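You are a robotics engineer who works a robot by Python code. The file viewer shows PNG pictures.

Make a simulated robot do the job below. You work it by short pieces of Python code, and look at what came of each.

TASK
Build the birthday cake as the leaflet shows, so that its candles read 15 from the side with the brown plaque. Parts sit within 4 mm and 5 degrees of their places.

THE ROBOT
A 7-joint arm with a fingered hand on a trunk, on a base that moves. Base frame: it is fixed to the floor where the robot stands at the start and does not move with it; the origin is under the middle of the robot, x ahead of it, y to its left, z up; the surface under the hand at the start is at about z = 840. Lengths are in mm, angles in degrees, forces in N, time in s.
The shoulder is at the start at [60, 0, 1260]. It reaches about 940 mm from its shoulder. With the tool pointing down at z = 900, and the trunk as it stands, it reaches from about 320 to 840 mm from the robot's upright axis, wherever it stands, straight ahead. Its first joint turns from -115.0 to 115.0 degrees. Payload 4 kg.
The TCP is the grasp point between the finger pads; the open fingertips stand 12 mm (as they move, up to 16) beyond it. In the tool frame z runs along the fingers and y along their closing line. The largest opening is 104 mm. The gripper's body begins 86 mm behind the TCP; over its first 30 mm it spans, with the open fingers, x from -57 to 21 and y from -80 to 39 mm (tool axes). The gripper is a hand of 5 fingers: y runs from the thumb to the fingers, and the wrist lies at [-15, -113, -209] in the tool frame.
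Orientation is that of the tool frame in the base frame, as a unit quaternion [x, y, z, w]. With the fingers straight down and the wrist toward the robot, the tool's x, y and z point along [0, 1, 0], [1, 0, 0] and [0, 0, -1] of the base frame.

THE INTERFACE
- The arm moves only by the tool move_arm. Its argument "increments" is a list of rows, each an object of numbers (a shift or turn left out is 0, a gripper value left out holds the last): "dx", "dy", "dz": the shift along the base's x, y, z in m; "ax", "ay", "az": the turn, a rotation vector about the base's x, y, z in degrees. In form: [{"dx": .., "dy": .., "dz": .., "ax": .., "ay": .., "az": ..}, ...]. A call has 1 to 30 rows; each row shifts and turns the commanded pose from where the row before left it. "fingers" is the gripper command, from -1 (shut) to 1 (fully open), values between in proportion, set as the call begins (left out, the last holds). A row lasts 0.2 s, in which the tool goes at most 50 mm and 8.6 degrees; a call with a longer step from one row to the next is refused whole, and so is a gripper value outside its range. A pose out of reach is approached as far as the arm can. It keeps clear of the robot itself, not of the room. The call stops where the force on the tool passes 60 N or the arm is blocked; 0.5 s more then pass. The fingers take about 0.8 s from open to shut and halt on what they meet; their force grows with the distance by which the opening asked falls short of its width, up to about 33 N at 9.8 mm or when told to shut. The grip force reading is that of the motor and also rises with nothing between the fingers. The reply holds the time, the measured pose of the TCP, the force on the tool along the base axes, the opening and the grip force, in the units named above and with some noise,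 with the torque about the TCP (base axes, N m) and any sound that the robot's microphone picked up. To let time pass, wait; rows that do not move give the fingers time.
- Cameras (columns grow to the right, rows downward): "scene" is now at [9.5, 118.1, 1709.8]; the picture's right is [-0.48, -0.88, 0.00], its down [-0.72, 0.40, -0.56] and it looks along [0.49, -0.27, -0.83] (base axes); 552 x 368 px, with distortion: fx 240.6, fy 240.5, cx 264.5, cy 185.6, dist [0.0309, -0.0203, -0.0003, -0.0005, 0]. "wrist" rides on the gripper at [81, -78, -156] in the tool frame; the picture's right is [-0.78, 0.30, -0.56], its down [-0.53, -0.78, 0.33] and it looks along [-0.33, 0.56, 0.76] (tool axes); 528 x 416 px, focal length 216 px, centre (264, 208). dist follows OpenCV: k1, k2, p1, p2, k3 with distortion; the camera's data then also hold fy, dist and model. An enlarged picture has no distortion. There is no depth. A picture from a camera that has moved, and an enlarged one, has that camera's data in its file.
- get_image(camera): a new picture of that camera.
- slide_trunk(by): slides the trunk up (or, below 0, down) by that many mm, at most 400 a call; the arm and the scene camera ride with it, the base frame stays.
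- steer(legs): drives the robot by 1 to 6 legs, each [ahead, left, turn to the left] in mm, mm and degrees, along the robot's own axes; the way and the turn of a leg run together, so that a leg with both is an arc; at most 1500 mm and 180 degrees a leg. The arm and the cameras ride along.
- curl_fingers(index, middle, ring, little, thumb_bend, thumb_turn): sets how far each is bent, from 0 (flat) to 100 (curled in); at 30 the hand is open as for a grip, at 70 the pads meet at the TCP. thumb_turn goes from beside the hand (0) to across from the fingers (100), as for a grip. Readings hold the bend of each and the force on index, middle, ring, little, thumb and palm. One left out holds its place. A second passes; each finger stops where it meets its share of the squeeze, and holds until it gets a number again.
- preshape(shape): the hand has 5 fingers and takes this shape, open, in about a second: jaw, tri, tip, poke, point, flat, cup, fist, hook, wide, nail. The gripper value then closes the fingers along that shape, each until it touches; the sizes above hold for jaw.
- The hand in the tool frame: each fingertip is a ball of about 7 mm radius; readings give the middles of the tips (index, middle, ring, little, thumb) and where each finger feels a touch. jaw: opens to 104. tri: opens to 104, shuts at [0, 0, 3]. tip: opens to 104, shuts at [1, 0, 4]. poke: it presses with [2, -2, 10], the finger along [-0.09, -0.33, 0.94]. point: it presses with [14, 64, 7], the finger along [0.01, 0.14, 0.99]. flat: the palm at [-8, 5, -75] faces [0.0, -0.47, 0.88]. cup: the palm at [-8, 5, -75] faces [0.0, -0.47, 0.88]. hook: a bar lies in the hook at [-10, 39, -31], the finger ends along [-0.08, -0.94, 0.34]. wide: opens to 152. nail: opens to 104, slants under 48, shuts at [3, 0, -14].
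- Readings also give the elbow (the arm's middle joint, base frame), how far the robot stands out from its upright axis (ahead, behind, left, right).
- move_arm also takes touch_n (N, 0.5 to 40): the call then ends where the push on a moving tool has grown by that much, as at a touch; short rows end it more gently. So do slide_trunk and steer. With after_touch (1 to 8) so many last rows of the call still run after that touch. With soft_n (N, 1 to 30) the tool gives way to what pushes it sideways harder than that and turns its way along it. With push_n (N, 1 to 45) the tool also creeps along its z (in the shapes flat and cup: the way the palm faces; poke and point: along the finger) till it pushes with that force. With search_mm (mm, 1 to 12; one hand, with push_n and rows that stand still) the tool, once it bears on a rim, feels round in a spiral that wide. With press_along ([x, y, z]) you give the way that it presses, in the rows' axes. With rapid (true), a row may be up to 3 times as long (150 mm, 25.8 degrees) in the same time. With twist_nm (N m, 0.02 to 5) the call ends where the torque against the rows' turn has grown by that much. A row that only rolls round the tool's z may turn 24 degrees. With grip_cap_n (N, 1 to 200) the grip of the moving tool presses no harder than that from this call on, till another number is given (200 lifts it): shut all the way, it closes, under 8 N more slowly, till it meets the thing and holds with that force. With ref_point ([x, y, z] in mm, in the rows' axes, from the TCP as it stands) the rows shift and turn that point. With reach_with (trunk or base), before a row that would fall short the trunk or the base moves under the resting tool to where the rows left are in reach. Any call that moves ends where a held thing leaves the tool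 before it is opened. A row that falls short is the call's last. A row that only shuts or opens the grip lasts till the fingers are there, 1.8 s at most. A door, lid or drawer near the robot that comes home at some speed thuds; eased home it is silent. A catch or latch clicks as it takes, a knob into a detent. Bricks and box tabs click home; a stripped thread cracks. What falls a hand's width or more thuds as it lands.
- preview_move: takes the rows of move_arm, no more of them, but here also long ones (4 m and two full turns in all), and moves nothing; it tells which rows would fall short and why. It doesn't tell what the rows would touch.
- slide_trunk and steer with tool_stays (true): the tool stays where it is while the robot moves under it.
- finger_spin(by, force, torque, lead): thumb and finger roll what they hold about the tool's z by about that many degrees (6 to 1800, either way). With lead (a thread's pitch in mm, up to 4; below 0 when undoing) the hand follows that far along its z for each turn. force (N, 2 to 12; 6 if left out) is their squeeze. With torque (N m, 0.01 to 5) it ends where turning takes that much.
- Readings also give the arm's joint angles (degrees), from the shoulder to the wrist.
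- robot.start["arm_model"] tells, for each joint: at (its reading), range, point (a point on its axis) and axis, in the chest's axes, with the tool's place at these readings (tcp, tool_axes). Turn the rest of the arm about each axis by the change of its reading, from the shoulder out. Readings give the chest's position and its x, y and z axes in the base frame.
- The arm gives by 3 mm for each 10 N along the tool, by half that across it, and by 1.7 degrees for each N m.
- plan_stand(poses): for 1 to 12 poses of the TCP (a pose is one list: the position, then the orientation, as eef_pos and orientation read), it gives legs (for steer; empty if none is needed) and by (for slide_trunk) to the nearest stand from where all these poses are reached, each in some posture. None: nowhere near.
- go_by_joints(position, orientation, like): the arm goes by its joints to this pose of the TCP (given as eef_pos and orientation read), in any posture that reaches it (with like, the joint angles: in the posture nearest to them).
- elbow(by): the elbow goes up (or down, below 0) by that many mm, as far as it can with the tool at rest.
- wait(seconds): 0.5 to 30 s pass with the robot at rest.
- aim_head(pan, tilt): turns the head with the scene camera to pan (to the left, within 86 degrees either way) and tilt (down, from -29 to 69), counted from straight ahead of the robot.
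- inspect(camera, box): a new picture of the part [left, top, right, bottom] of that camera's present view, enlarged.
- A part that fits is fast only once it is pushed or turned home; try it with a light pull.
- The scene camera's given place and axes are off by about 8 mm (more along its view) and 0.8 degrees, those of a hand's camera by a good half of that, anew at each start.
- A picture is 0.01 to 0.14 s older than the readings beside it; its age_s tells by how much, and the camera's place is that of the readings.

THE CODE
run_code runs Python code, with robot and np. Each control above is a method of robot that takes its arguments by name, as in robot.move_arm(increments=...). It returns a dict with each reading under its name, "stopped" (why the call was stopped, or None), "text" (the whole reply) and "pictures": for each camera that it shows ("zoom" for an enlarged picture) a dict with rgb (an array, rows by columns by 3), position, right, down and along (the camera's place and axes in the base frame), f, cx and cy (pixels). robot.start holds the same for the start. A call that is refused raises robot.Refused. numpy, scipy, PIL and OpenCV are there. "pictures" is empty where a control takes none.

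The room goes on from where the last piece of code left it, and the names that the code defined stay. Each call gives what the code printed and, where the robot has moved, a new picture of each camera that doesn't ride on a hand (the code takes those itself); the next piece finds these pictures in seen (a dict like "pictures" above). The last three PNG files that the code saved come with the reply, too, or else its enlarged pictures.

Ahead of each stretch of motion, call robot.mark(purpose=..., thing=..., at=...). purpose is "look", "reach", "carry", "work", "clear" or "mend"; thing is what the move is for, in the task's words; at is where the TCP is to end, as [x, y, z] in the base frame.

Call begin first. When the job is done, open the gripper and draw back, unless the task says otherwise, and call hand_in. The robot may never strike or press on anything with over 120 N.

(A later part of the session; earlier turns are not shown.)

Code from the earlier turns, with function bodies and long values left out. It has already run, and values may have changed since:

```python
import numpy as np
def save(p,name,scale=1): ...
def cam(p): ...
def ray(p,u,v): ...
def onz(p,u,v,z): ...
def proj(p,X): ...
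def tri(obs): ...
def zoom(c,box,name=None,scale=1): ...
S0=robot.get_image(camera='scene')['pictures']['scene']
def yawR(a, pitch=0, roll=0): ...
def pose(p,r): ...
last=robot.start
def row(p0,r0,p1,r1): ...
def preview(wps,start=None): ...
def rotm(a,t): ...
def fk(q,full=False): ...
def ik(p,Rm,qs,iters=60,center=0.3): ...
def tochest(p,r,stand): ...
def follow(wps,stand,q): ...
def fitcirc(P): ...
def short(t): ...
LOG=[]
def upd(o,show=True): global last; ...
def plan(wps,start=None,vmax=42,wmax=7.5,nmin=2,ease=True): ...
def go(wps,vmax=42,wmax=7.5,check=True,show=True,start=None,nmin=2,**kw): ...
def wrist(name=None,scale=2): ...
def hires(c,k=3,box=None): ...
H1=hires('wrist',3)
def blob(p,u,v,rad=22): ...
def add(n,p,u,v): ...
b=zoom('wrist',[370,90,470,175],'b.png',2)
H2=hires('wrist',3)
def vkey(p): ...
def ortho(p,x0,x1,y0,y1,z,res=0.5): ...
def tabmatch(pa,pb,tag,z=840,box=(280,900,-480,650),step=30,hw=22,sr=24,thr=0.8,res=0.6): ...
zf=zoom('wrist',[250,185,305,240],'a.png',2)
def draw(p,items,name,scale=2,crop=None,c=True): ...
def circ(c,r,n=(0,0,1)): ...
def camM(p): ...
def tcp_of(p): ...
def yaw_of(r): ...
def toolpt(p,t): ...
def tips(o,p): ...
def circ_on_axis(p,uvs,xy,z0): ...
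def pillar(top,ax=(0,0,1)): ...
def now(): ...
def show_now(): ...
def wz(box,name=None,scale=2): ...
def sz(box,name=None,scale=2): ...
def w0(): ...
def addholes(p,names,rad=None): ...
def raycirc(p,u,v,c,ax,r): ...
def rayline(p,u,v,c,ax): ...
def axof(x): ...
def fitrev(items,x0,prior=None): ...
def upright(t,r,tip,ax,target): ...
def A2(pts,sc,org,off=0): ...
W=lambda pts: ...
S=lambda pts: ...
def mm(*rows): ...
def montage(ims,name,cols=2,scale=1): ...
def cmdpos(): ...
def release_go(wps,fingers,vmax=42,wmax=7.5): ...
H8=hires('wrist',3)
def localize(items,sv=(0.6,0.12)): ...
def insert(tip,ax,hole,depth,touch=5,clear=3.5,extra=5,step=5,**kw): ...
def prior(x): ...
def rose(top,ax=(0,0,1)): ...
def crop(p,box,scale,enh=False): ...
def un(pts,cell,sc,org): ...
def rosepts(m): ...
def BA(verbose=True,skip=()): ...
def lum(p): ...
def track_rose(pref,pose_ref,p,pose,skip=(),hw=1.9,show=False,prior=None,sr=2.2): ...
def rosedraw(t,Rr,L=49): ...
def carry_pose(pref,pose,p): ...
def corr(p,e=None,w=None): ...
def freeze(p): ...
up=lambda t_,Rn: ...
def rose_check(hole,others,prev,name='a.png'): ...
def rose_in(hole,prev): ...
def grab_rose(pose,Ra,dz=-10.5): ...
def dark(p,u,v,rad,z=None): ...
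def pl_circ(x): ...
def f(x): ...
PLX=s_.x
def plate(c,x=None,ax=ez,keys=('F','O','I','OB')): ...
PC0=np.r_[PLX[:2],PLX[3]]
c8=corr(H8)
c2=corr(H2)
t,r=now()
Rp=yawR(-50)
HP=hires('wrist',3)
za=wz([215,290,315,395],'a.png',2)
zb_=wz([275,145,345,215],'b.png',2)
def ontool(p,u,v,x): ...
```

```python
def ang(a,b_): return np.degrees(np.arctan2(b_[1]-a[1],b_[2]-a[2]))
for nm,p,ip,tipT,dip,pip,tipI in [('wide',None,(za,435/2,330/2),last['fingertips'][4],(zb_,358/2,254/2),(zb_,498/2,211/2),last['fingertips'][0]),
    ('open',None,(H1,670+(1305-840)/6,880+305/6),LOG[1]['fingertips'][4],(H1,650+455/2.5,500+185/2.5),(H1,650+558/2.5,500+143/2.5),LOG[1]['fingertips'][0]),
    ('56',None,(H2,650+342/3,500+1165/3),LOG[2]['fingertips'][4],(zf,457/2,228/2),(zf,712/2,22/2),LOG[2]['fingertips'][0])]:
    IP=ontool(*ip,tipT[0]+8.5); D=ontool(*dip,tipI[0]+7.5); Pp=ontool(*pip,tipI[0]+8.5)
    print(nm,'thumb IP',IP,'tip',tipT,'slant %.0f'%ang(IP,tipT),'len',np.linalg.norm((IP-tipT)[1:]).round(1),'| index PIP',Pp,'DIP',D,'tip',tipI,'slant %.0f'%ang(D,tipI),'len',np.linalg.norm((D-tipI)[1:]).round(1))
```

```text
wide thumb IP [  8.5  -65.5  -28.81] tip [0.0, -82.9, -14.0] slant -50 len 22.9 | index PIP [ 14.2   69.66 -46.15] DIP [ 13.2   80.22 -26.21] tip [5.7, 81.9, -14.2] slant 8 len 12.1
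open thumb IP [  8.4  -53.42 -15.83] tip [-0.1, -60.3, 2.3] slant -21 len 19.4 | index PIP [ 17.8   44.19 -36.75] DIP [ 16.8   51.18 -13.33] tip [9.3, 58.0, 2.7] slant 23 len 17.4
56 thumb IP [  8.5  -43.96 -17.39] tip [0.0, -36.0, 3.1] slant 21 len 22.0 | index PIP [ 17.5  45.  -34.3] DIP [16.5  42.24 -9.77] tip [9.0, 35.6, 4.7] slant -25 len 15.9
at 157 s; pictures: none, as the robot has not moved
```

```python
import inspect as _ins
import types
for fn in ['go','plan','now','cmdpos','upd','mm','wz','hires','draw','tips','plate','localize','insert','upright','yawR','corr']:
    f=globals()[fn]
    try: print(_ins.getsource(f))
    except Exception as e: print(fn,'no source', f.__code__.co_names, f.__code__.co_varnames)
p=wrist('w0.png',scale=3)
show_now()
```

```text
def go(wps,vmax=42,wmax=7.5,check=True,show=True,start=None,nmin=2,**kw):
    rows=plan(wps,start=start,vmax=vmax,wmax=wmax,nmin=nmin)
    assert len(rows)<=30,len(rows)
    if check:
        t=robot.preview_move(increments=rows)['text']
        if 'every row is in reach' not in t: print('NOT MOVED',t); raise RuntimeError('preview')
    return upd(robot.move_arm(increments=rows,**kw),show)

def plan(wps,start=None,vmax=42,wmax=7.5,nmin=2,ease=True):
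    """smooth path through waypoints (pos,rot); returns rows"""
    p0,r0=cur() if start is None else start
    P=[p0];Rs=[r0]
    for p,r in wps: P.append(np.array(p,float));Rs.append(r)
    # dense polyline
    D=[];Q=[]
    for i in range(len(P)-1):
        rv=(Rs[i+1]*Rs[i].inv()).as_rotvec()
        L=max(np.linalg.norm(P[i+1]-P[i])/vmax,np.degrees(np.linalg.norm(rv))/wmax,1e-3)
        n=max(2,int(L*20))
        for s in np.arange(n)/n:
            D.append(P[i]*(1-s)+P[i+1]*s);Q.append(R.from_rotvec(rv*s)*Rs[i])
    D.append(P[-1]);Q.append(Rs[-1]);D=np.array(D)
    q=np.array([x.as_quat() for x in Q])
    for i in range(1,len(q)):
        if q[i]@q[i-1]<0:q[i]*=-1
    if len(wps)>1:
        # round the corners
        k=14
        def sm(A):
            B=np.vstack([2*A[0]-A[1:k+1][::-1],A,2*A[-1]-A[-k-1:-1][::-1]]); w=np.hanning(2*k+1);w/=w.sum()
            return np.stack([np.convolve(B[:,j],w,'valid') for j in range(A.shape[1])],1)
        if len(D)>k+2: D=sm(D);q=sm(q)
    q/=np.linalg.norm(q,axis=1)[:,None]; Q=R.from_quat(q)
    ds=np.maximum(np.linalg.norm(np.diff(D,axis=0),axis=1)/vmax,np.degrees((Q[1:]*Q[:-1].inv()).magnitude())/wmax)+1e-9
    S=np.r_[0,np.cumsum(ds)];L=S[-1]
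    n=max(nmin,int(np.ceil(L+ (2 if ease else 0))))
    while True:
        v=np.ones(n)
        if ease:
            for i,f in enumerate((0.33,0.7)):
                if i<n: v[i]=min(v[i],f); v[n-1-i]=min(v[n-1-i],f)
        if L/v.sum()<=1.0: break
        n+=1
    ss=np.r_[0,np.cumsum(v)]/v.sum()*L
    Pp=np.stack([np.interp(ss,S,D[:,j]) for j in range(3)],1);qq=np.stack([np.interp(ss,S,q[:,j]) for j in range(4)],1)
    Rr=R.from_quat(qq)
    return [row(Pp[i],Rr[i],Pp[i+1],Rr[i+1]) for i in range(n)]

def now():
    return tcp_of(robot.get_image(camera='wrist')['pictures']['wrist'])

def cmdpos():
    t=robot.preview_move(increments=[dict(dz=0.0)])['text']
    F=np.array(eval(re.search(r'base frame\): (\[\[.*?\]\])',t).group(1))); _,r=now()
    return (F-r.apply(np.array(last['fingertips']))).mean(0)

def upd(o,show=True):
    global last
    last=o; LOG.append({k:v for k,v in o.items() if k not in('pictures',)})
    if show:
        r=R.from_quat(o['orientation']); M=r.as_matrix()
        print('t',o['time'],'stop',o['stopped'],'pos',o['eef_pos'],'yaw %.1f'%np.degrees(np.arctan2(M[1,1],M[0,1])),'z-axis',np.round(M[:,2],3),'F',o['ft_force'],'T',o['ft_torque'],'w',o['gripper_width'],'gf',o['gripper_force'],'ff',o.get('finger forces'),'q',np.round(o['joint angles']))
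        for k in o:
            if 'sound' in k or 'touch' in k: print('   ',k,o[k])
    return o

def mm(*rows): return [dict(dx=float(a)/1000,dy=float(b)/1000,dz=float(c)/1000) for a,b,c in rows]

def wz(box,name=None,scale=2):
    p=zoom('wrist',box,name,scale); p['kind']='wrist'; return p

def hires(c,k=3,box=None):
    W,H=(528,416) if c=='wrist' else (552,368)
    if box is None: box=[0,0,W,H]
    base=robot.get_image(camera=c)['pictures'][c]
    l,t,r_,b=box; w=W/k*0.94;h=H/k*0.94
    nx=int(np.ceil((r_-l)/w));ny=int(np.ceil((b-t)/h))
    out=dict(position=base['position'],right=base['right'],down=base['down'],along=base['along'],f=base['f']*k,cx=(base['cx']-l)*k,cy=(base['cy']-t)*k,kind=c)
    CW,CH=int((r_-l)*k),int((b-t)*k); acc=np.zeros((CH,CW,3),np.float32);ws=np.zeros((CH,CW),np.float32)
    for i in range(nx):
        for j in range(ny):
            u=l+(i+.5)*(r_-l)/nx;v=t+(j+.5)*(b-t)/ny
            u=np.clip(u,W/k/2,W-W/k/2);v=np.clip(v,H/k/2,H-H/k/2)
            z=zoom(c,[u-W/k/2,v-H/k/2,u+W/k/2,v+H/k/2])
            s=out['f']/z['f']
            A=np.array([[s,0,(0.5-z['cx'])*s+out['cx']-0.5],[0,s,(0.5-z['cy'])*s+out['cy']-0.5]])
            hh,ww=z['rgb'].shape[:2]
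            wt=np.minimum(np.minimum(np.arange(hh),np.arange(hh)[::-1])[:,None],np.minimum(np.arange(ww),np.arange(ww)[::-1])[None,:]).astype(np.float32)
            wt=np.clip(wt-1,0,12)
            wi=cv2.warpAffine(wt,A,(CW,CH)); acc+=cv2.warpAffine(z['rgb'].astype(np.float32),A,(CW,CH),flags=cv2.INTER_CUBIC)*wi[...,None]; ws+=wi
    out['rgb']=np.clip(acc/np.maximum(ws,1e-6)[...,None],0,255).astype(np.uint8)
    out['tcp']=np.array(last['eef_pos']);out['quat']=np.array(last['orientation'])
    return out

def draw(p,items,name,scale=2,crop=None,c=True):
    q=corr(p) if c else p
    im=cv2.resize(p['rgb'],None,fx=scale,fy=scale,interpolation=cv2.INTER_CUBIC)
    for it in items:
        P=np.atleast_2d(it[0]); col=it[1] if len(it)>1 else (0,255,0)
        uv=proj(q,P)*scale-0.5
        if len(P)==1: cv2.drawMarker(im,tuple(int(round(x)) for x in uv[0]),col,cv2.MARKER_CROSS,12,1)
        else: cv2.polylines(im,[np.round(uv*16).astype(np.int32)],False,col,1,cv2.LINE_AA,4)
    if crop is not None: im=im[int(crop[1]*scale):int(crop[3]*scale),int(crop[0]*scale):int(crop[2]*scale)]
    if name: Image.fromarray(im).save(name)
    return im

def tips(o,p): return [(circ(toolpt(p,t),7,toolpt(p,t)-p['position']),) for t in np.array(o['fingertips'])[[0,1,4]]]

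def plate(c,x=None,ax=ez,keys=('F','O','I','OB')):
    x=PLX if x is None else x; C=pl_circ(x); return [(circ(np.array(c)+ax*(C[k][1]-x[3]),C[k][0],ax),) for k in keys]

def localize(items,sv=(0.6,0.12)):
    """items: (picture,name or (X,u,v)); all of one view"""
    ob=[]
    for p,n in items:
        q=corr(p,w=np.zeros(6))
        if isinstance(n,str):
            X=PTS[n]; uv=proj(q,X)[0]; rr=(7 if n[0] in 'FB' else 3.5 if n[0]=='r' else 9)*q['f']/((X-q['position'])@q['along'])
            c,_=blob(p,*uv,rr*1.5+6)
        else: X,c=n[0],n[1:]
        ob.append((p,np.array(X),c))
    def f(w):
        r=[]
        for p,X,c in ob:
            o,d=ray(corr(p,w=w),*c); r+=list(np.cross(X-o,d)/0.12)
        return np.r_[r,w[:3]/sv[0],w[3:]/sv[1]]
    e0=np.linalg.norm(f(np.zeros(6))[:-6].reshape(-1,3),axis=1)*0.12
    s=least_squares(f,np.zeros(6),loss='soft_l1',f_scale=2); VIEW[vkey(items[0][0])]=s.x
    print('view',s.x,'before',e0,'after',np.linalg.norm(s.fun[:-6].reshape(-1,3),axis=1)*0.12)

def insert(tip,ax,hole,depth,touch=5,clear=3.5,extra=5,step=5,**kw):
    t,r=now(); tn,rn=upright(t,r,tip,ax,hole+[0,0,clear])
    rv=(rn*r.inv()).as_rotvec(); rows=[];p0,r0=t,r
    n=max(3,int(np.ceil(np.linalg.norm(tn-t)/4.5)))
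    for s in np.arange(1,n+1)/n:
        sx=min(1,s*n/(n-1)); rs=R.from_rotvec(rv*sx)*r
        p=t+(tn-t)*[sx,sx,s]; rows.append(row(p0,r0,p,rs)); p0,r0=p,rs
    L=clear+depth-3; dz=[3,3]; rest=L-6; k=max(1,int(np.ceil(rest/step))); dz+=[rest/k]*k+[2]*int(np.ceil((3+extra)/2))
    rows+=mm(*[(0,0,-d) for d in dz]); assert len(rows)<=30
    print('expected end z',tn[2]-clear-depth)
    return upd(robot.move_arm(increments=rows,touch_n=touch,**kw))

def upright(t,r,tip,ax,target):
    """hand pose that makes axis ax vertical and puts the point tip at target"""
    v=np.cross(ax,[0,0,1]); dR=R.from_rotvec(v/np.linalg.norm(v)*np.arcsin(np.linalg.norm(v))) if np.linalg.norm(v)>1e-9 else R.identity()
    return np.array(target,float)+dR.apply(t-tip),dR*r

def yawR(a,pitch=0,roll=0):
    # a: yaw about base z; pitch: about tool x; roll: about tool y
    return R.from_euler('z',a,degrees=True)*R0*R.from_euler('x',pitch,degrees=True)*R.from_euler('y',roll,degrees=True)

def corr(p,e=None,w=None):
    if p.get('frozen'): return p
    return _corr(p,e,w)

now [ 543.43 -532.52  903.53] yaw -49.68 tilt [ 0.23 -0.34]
at 157 s; pictures: w0.png
```

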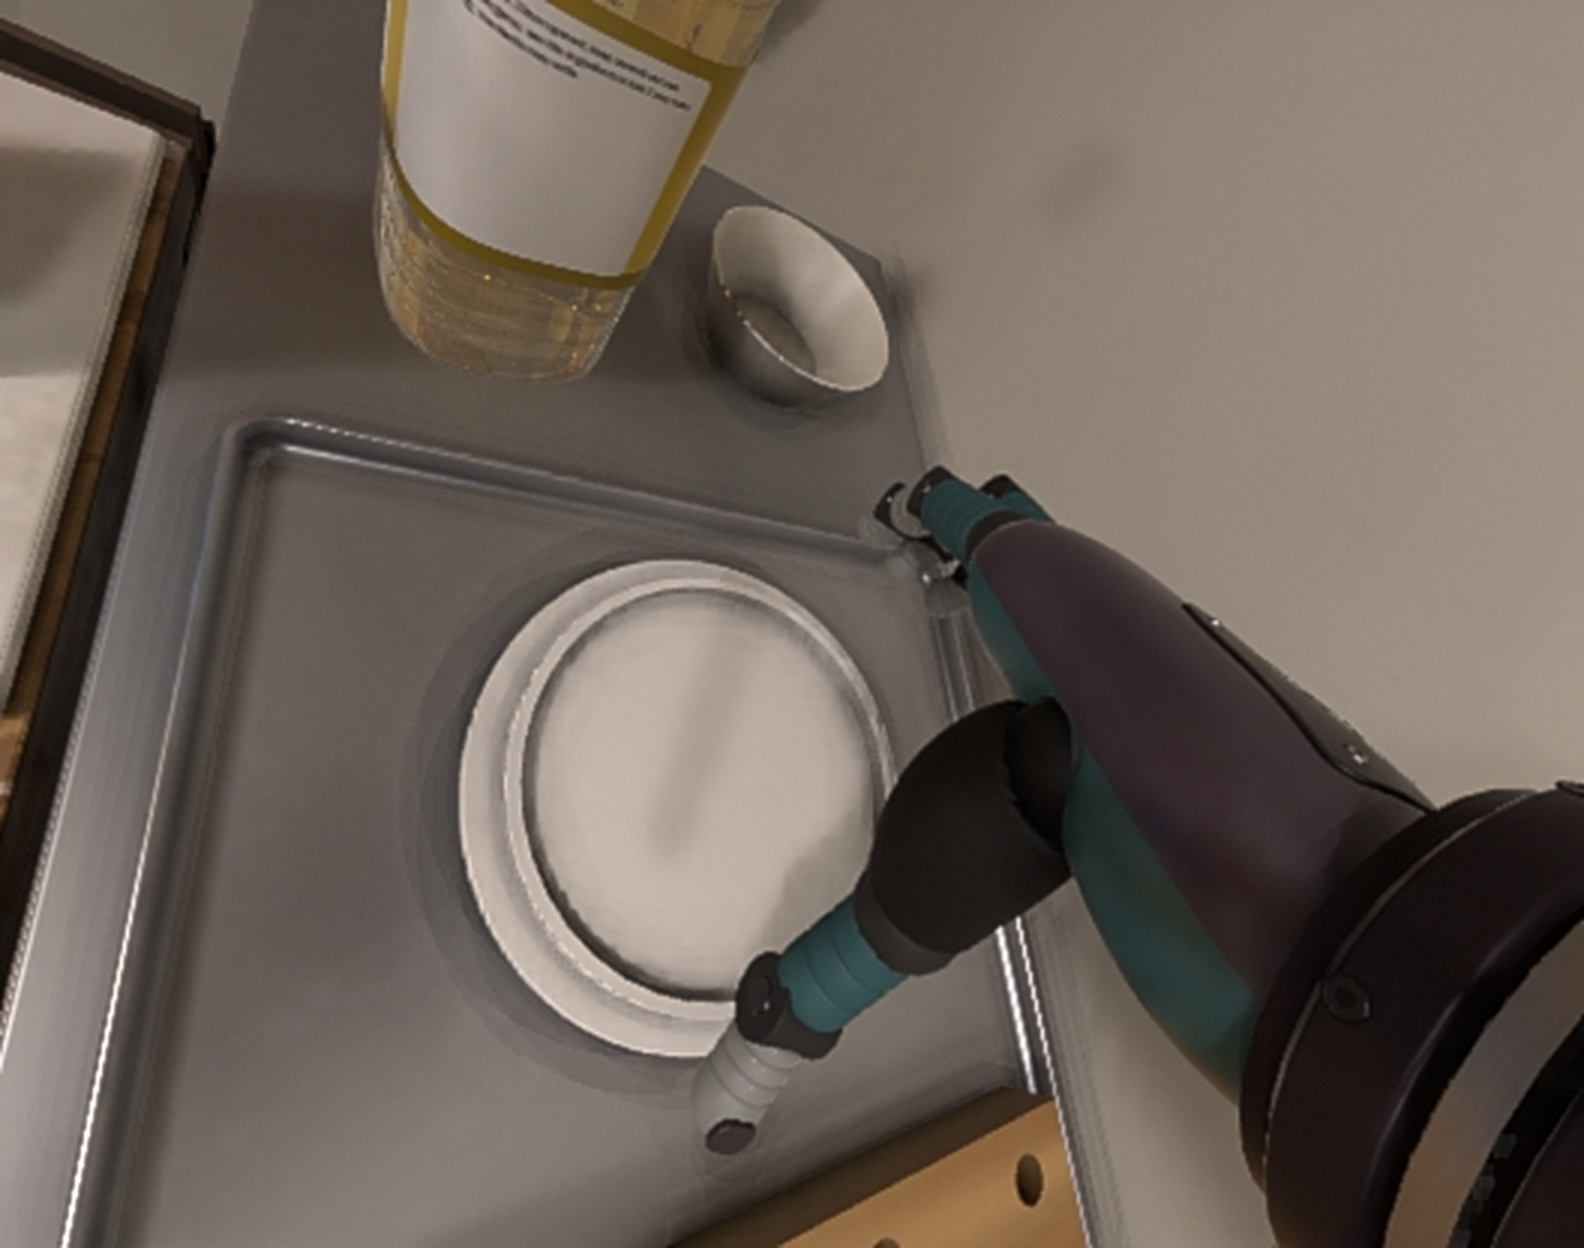

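```python
D={}
for o in LOG:
    if 'bend' in o and 'fingertips' in o:
        for i,k in enumerate(['index','middle','ring','little','thumb']):
            D.setdefault((k,o['shape']),{})[(o['bend'][i],o['bend'][5] if i==4 else 0)]=o['fingertips'][i]
for k in D:
    if k[0] in('index','middle','thumb','ring'):
        print(k,sorted([(b[0],v) for b,v in D[k].items()]))
print(last['text'])
HP=hires('wrist',3); save(HP,'hp.png')
```

```text
('index', 'tri') [(31.0, [9.3, 58.0, 2.7]), (48.0, [8.2, 34.9, 3.8]), (49.0, [9.3, 32.4, 4.0]), (50.0, [8.9, 32.7, 4.4]), (60.0, [8.3, 20.3, 4.1]), (61.0, [9.8, 18.7, 4.3]), (62.0, [11.0, 13.5, 5.4]), (63.0, [8.6, 15.9, 4.3]), (64.0, [11.1, 12.6, 4.9]), (66.0, [8.9, 10.5, 3.9]), (67.0, [8.9, 10.5, 3.9]), (68.0, [9.3, 10.1, 2.8])]
('middle', 'tri') [(30.0, [-9.1, 58.6, 3.7]), (48.0, [-9.3, 34.8, 3.8]), (49.0, [-9.0, 35.1, 4.1]), (50.0, [-9.4, 33.4, 5.0]), (60.0, [-8.4, 20.2, 4.4]), (61.0, [-8.7, 18.9, 3.9]), (62.0, [-9.1, 18.5, 4.5]), (63.0, [-8.7, 17.1, 3.7]), (66.0, [-8.2, 10.8, 3.4]), (67.0, [-8.9, 11.5, 2.7]), (68.0, [-9.2, 11.5, 2.6]), (69.0, [-9.5, 10.2, 3.1]), (70.0, [-9.2, 8.2, 2.0]), (73.0, [-8.6, -2.5, -1.0]), (74.0, [-10.5, -4.9, -1.8]), (75.0, [-9.2, -5.9, -2.6])]
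('ring', 'tri') [(92.0, [-24.3, -8.1, -50.4]), (95.0, [-24.3, -6.3, -55.7]), (96.0, [-25.1, -6.2, -57.6]), (97.0, [-25.4, -6.8, -58.0]), (98.0, [-25.2, -6.8, -59.7]), (99.0, [-25.4, -7.0, -61.0]), (100.0, [-24.9, -3.6, -65.3])]
('thumb', 'tri') [(30.0, [-0.1, -60.3, 2.3]), (48.0, [0.3, -37.1, 3.7]), (49.0, [-0.3, -34.9, 2.7]), (50.0, [0.4, -34.0, 3.5]), (58.0, [-0.1, -22.6, 2.7]), (59.0, [0.1, -21.3, 3.5]), (63.0, [0.2, -16.9, 2.7]), (64.0, [0.4, -16.2, 3.1]), (65.0, [-0.9, -15.8, 2.8]), (66.0, [-0.9, -16.1, 3.3]), (67.0, [0.0, -9.8, 1.9])]
('index', 'wide') [(15.0, [5.7, 81.9, -14.2])]
('middle', 'wide') [(18.0, [-11.2, 79.4, -10.9])]
('ring', 'wide') [(19.0, [-27.4, 75.4, -10.9])]
('thumb', 'wide') [(0.0, [0.0, -82.9, -14.0])]
time: 156.6
eef_pos: [543.8, -529.9, 903.9]
orientation: [0.939, 0.345, 0.002, 0.003]
ft_force: [-0.1, -0.3, 0.9]
ft_torque: [-0.01, -0.01, -0.03]
gripper_width: 150.2
gripper_force: 0.1
shape: wide
bend: [15.0, 18.0, 19.0, 16.0, 0.0, 100.0]
finger forces: [0.0, 0.1, 0.0, 0.1, 0.0, 0.1]
fingertips: [[5.7, 81.9, -14.2], [-11.2, 79.4, -10.9], [-27.4, 75.4, -10.9], [-45.7, 67.0, -28.0], [0.0, -82.9, -14.0]]
joint angles: [44.9, 75.6, -7.8, 56.2, 21.8, 11.6, -14.5]
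elbow: [299.0, -240.8, 1344.8]
trunk travel left (down, up): [-838.0, 152.0]
robot x, y, heading: [2.6, 4.0, 0.0]
stands out: [612.0, 276.0, 276.0, 622.0]
chest position: [2.8, -0.4, 1258.9]
chest axes: [[1.0, 0.0, -0.0016], [0.0, 1.0, 0.0012], [0.0016, -0.0012, 1.0]]
head pan, tilt: [-29.0, 55.8]
at 157 s; pictures: hp.png
```

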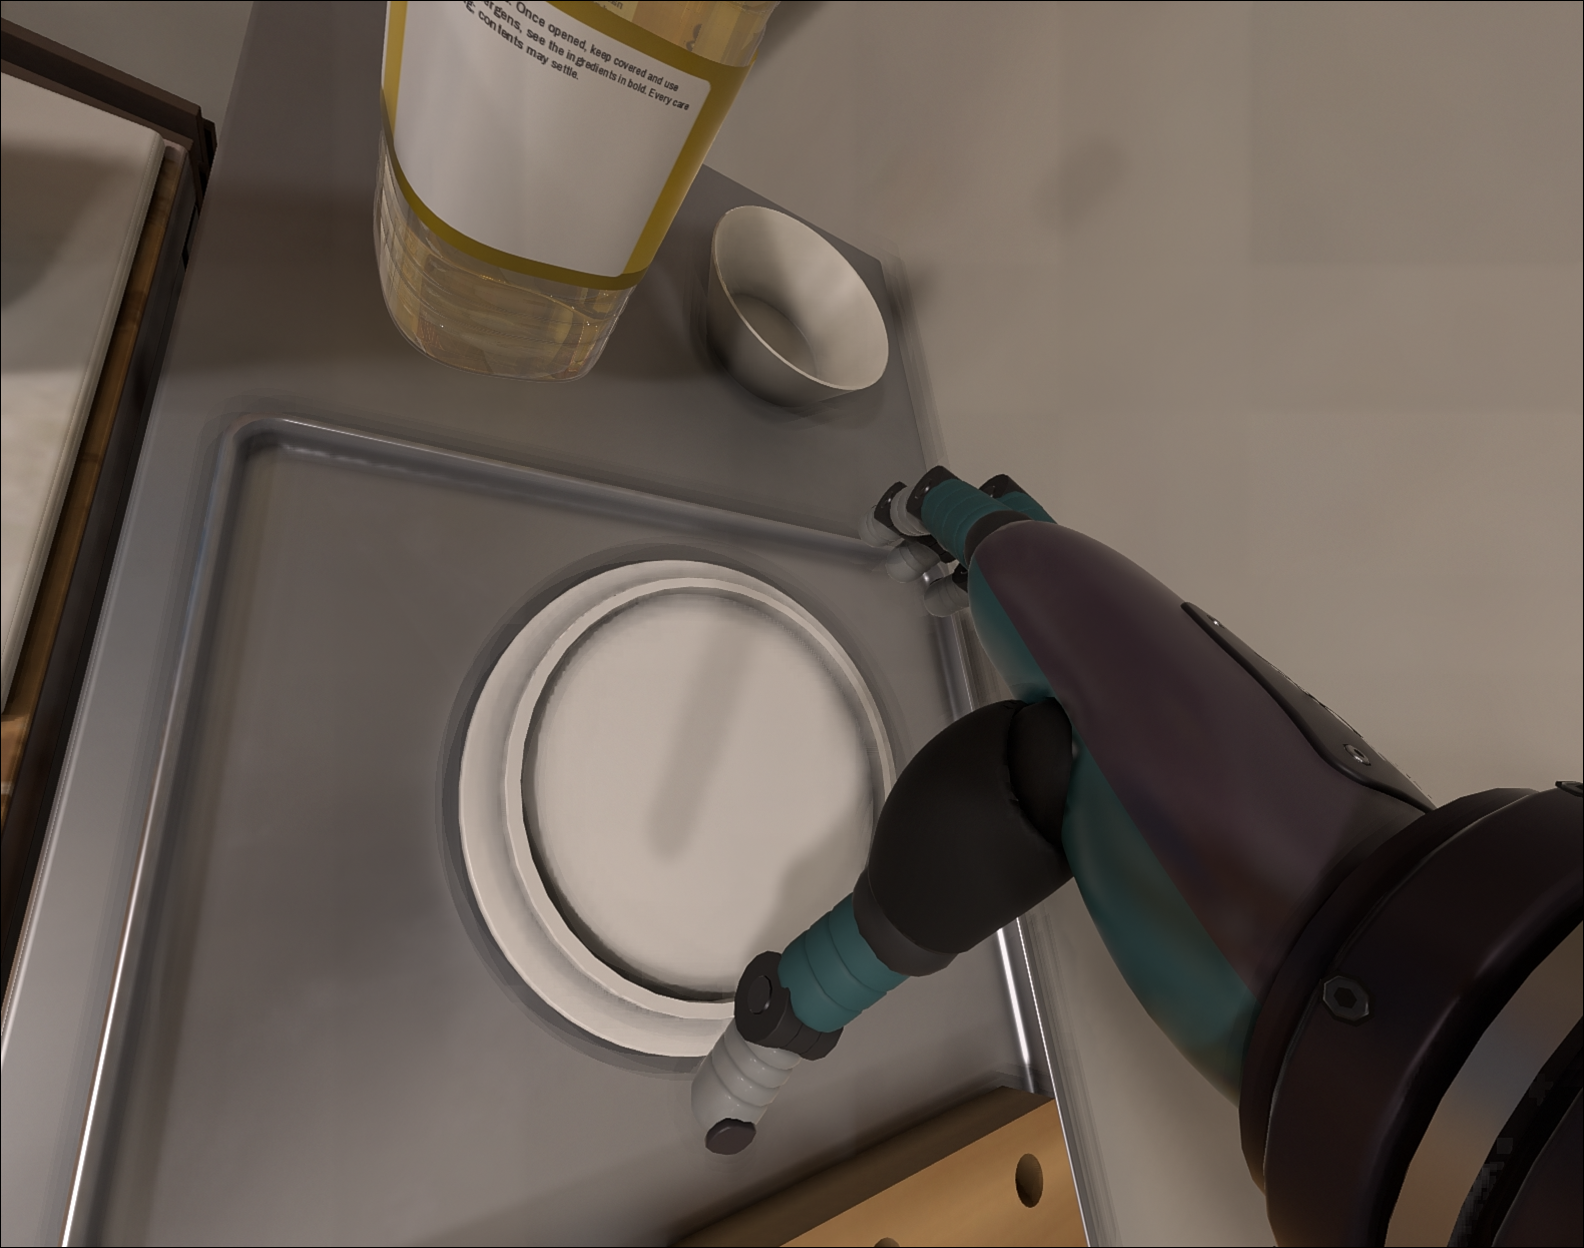

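```python
robot.mark(purpose='reach',thing='plate',at=[543.7,-530.1,853])
o=upd(robot.curl_fingers(index=5,middle=7,ring=7,little=8,thumb_bend=22))
print(o['bend'],o['fingertips'],o['shape'])
p=wz([200,110,400,260],'a.png',scale=3)
p2=wz([170,280,370,416],'b.png',scale=3)
```

```text
t 158.1 stop None pos [543.7, -529.8, 903.9] yaw -49.7 z-axis [ 0.   -0.01 -1.  ] F [0.1, 0.4, -0.5] T [-0.02, 0.0, -0.01] w 136.7 gf 0.1 ff [0.0, 0.0, 0.0, 0.0, 0.0, 0.0] q [ 45.  76.  -8.  56.  22.  12. -14.]
[11.0, 21.0, 18.0, 8.0, 15.0, 100.0] [[10.0, 85.4, -14.6], [-12.1, 74.9, -5.0], [-29.8, 76.4, -9.4], [-49.9, 72.3, -31.5], [-13.5, -64.6, -2.0]] fingers
at 158 s; pictures: scene, a.png, b.png
```

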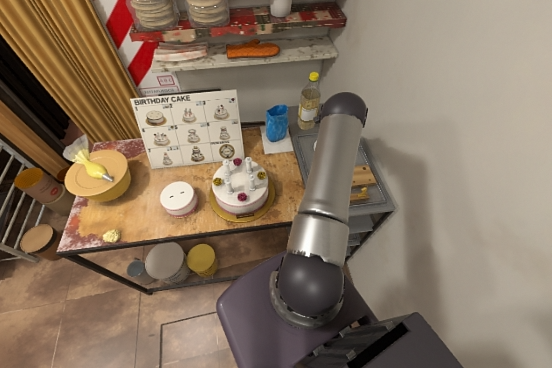

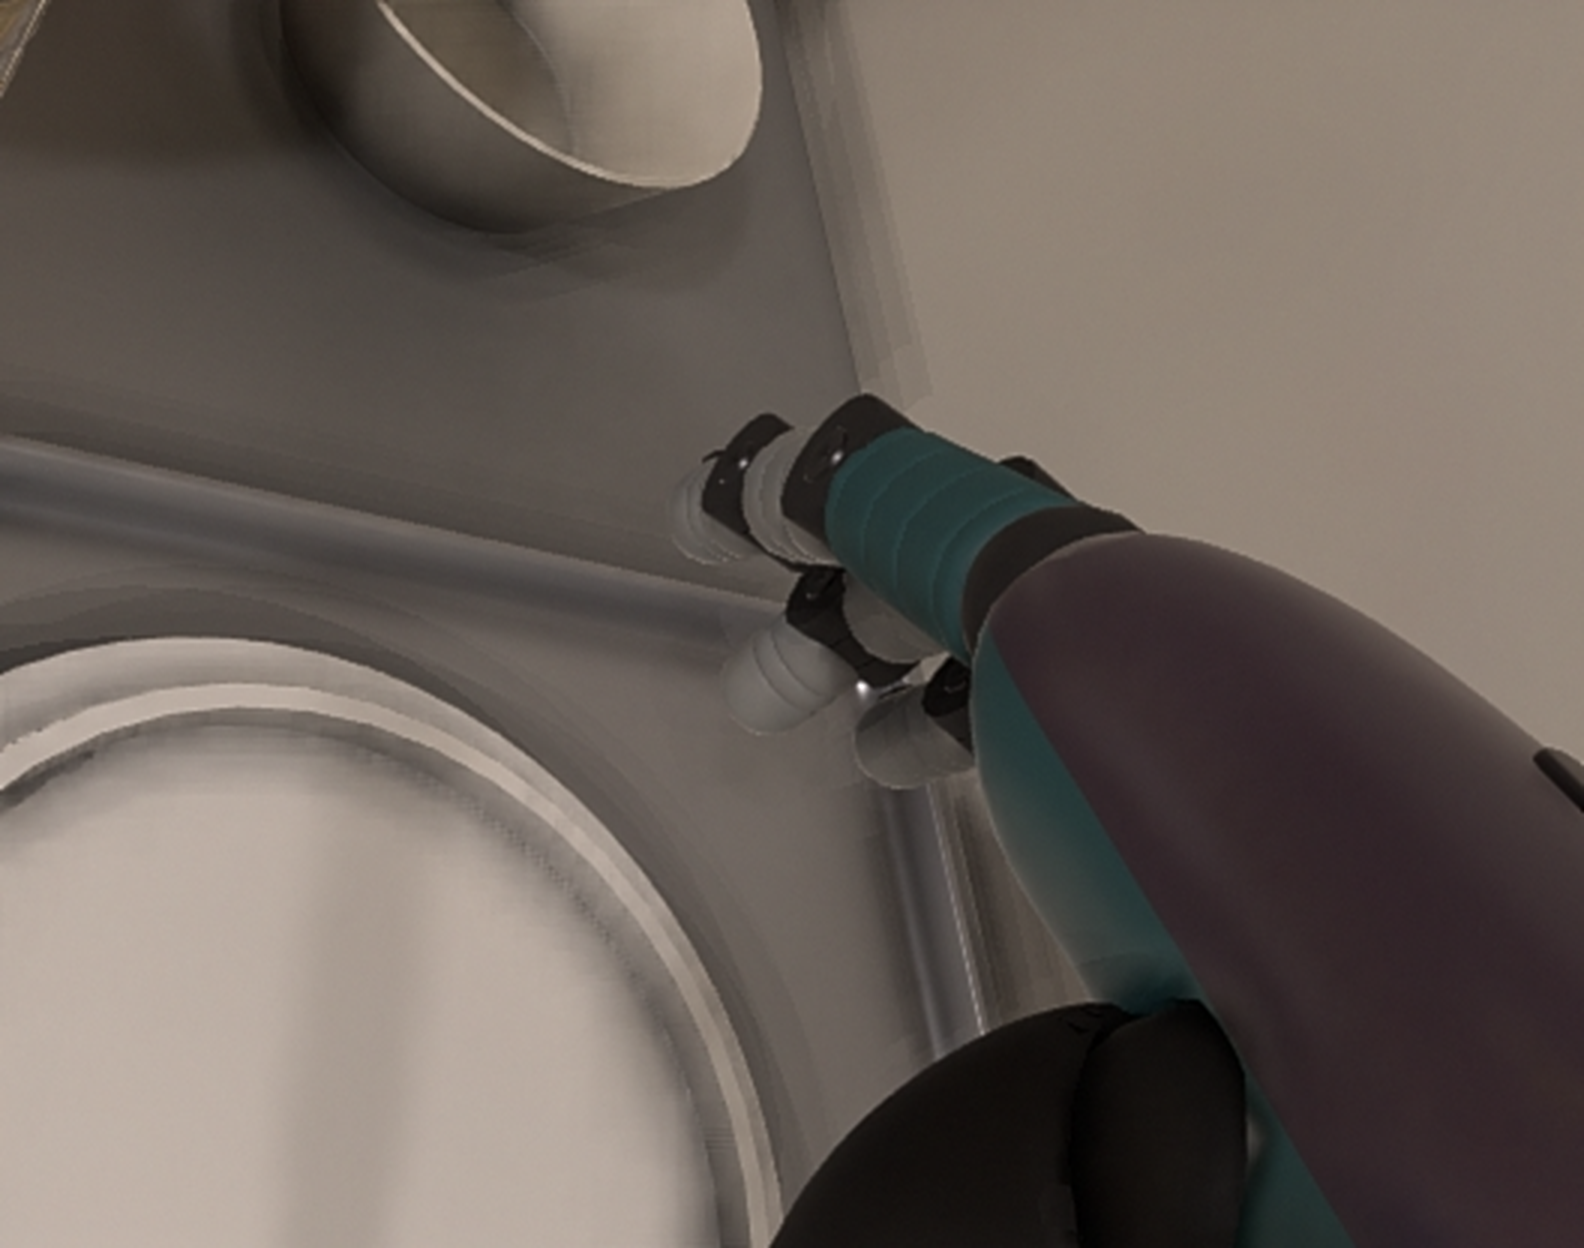

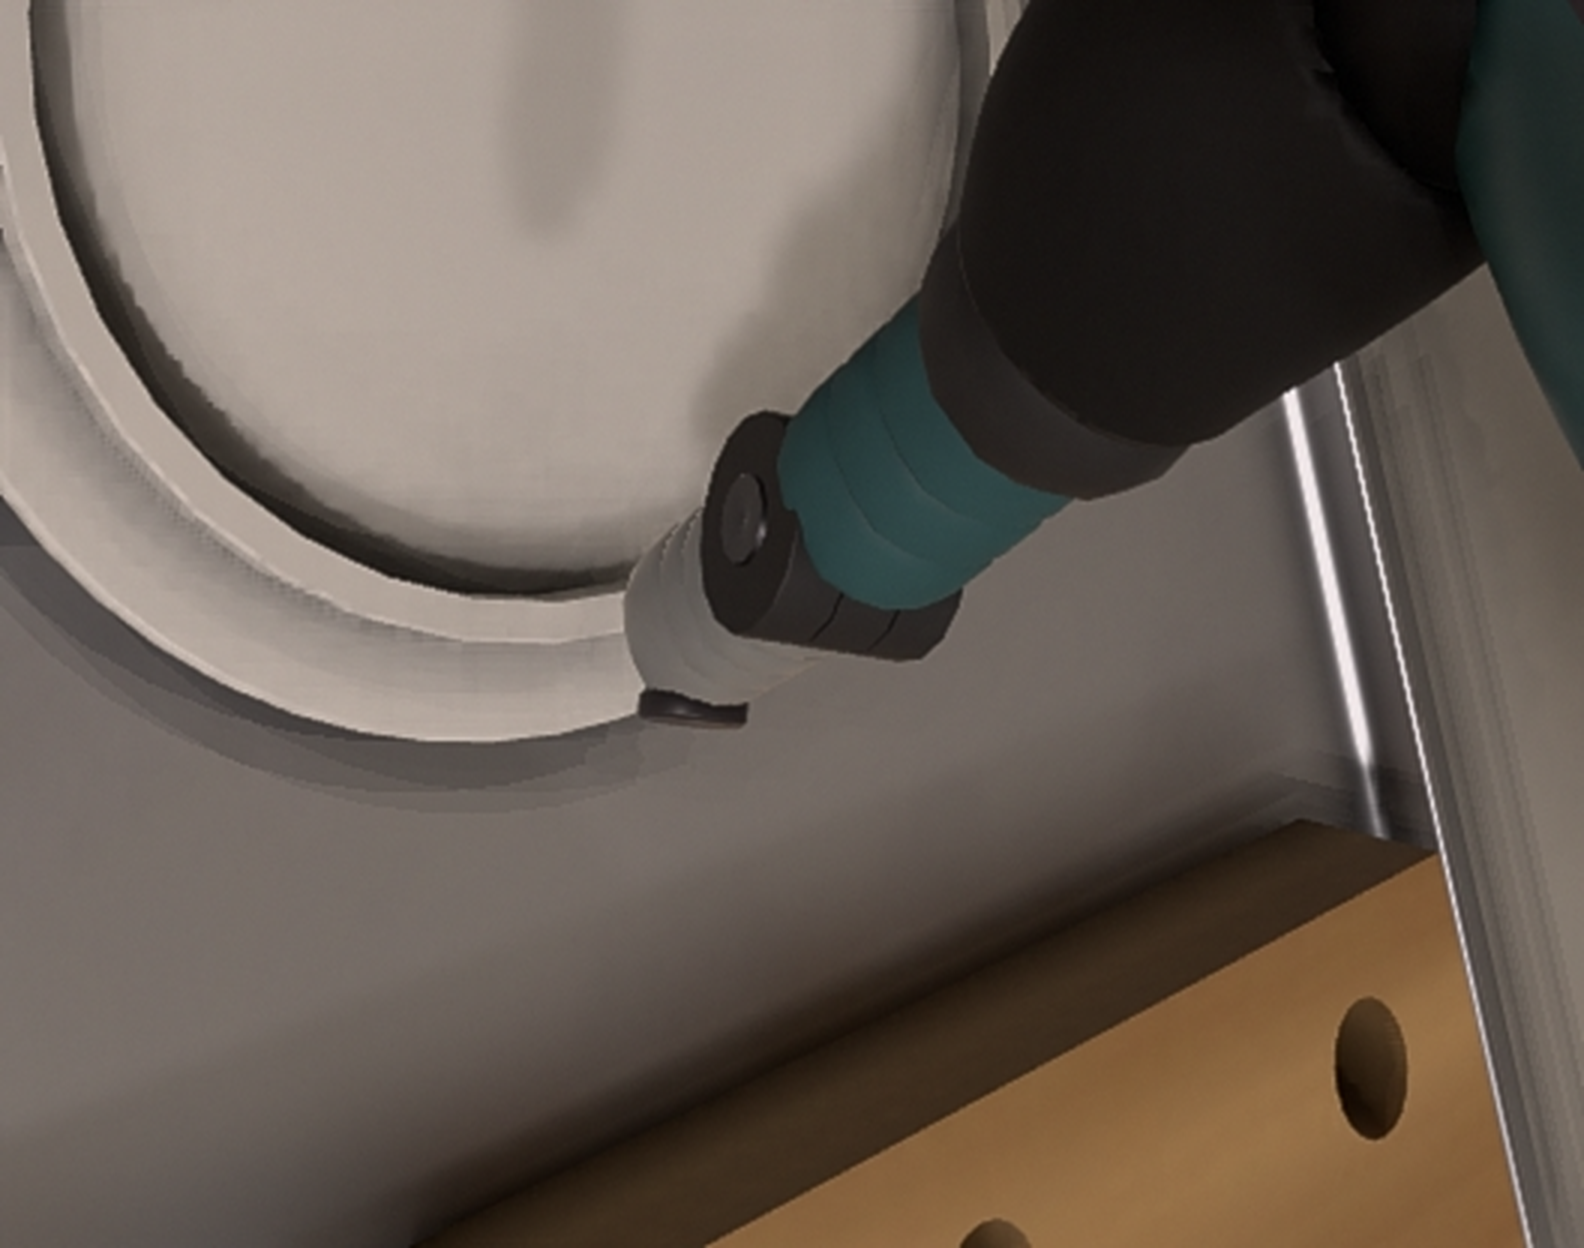

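```python
print(last['text'])
print(robot.preview_move(increments=[dict(dz=0.0)])['text'])
p=wrist(None)
draw(p,tips(last,p),'a.png',scale=3,c=False);
```

```text
time: 158.1
eef_pos: [543.7, -529.8, 903.9]
orientation: [0.939, 0.345, 0.001, 0.003]
ft_force: [0.1, 0.4, -0.5]
mean force: [-0.05, 0.02, 0.05]
ft_torque: [-0.02, 0.0, -0.01]
gripper_width: 136.7
gripper_force: 0.1
shape: fingers
bend: [11.0, 21.0, 18.0, 8.0, 15.0, 100.0]
finger forces: [0.0, 0.0, 0.0, 0.0, 0.0, 0.0]
fingertips: [[10.0, 85.4, -14.6], [-12.1, 74.9, -5.0], [-29.8, 76.4, -9.4], [-49.9, 72.3, -31.5], [-13.5, -64.6, -2.0]]
joint angles: [44.9, 75.6, -7.8, 56.3, 21.8, 11.6, -14.5]
elbow: [299.0, -240.8, 1344.8]
trunk travel left (down, up): [-838.0, 152.0]
robot x, y, heading: [2.6, 4.0, 0.0]
stands out: [618.0, 276.0, 276.0, 628.0]
chest position: [2.8, -0.3, 1258.9]
chest axes: [[1.0, 0.0, -0.0016], [0.0, 1.0, 0.0011], [0.0016, -0.0011, 1.0]]
head pan, tilt: [-29.0, 55.8]
every row is in reach
fingertips at the last pose, as now bent (base frame): [[606.0, -589.0, 919.0], [584.0, -595.0, 910.0], [570.0, -609.0, 915.0], [552.0, -618.0, 936.0], [492.0, -490.0, 907.0]]
at 158 s; pictures: scene, a.png
```

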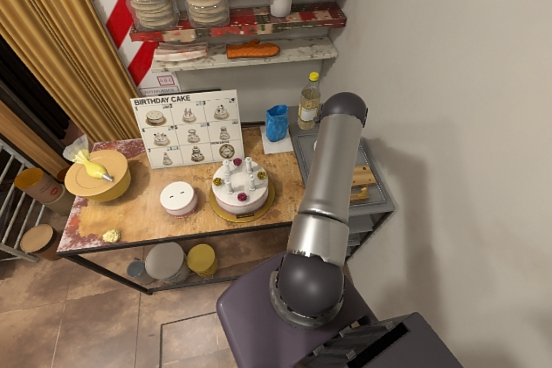

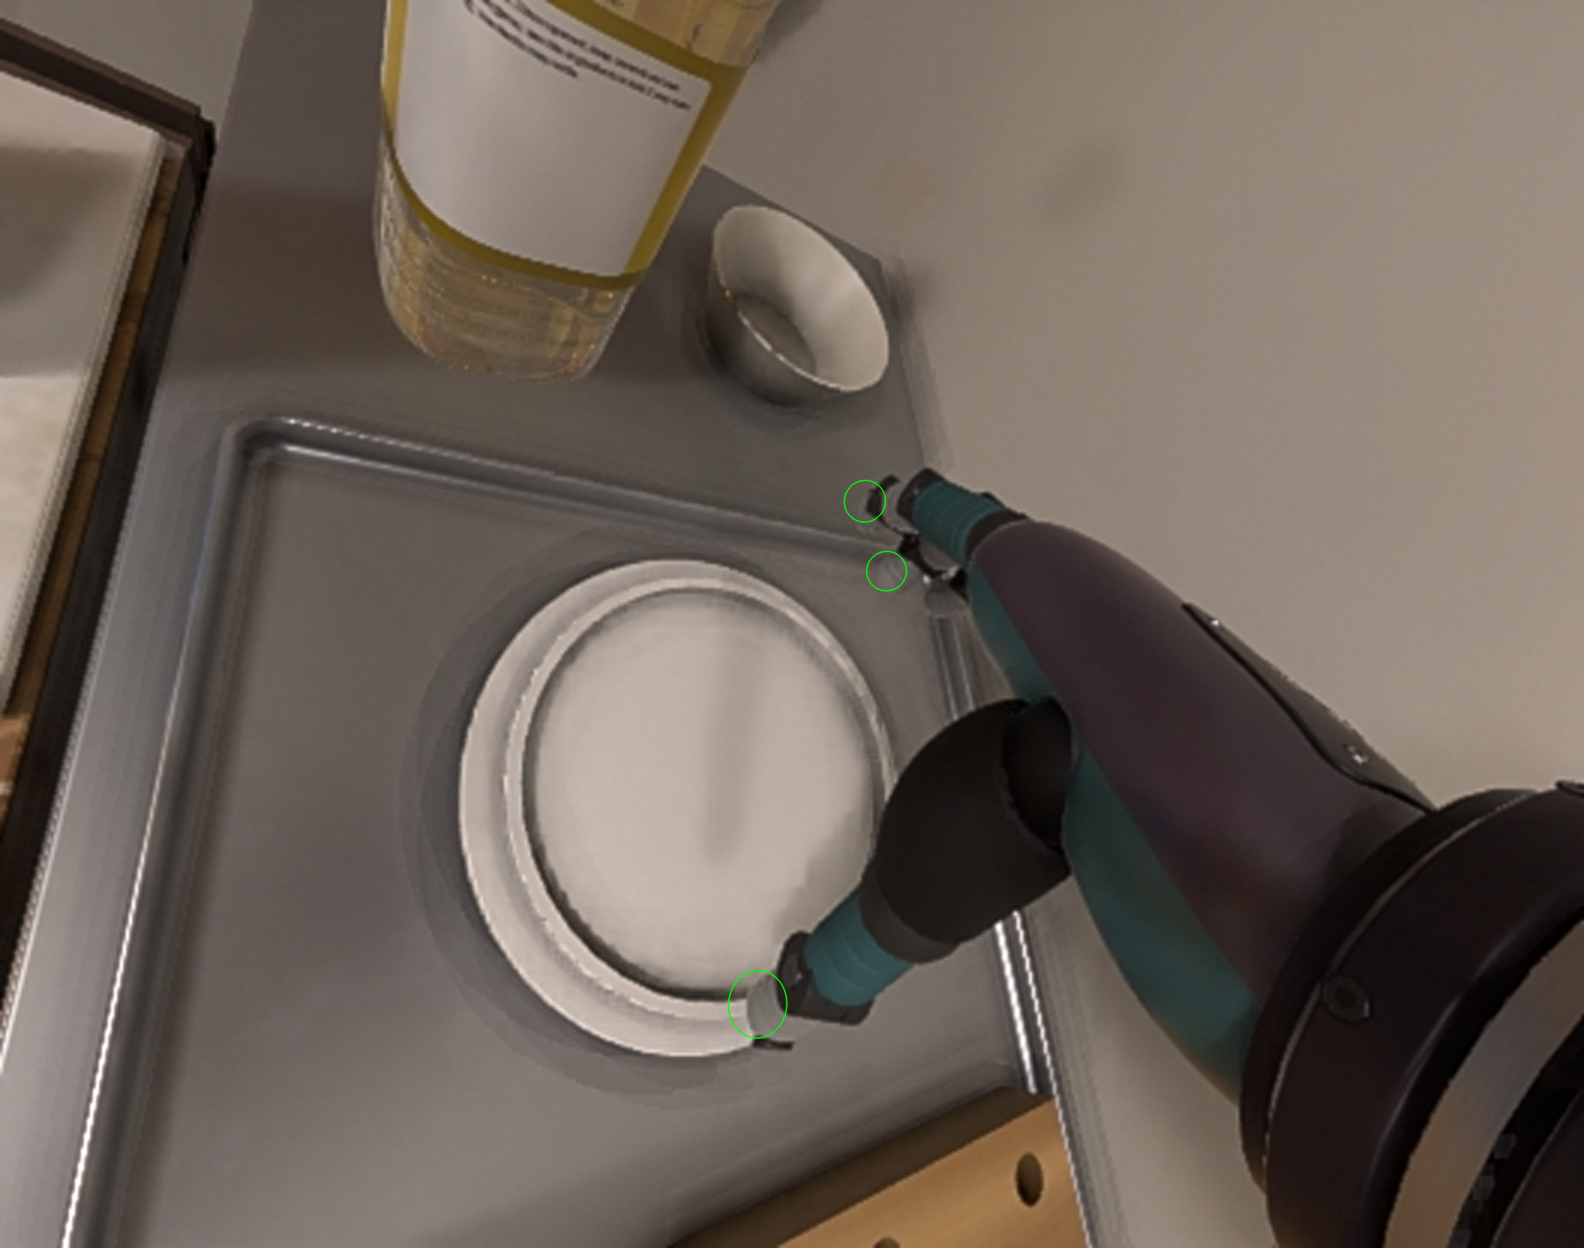

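```python
robot.mark(purpose='reach',thing='plate',at=[547,-527,853])
o=upd(robot.preshape(shape='wide')); print(o['bend'],o['fingertips'])
Rp=yawR(-50,pitch=0)
# plate centre in the tool frame: x=-5, y=-0.8
ctool=np.array([-5.0,-0.8,0])
tgt=np.r_[PLX[:2],0]-Rp.apply(ctool); tgt[2]=866
print(tgt)
_,r=now()
o=go([(tgt,Rp)],vmax=14,start=(cmdpos(),r))
show_now(); print(cmdpos())
HP=hires('wrist',3)
draw(HP,plate(np.r_[PLX[:2],PLX[3]])+tips(last,HP),'a.png',scale=1);
```

```text
t 159.0 stop None pos [543.7, -529.9, 904.0] yaw -49.7 z-axis [ 0.   -0.01 -1.  ] F [-0.6, -0.1, -0.5] T [0.01, -0.02, -0.03] w 152.1 gf 0.0 ff [0.1, 0.1, 0.1, 0.0, 0.0, 0.0] q [ 45.  76.  -8.  56.  22.  12. -14.]
[14.0, 16.0, 13.0, 0.0, 0.0, 100.0] [[5.0, 81.9, -14.6], [-11.0, 83.4, -14.3], [-27.4, 83.4, -17.3], [-46.5, 77.8, -37.4], [-0.8, -84.0, -15.1]]
[ 548.01 -527.52  866.  ]
t 160.6 stop None pos [546.9, -527.4, 865.8] yaw -50.1 z-axis [-0.01  0.   -1.  ] F [0.5, 0.4, -0.3] T [0.04, 0.02, 0.02] w 152.1 gf 0.0 ff [0.0, 0.1, 0.1, 0.0, 0.1, 0.0] q [ 44.  81.  -9.  52.  22.  11. -12.]
now [ 548.16 -528.58  865.72] yaw -50.20 tilt [-0.42  0.04]
[ 547.81 -527.4   866.23]
at 161 s; pictures: scene, a.png
```

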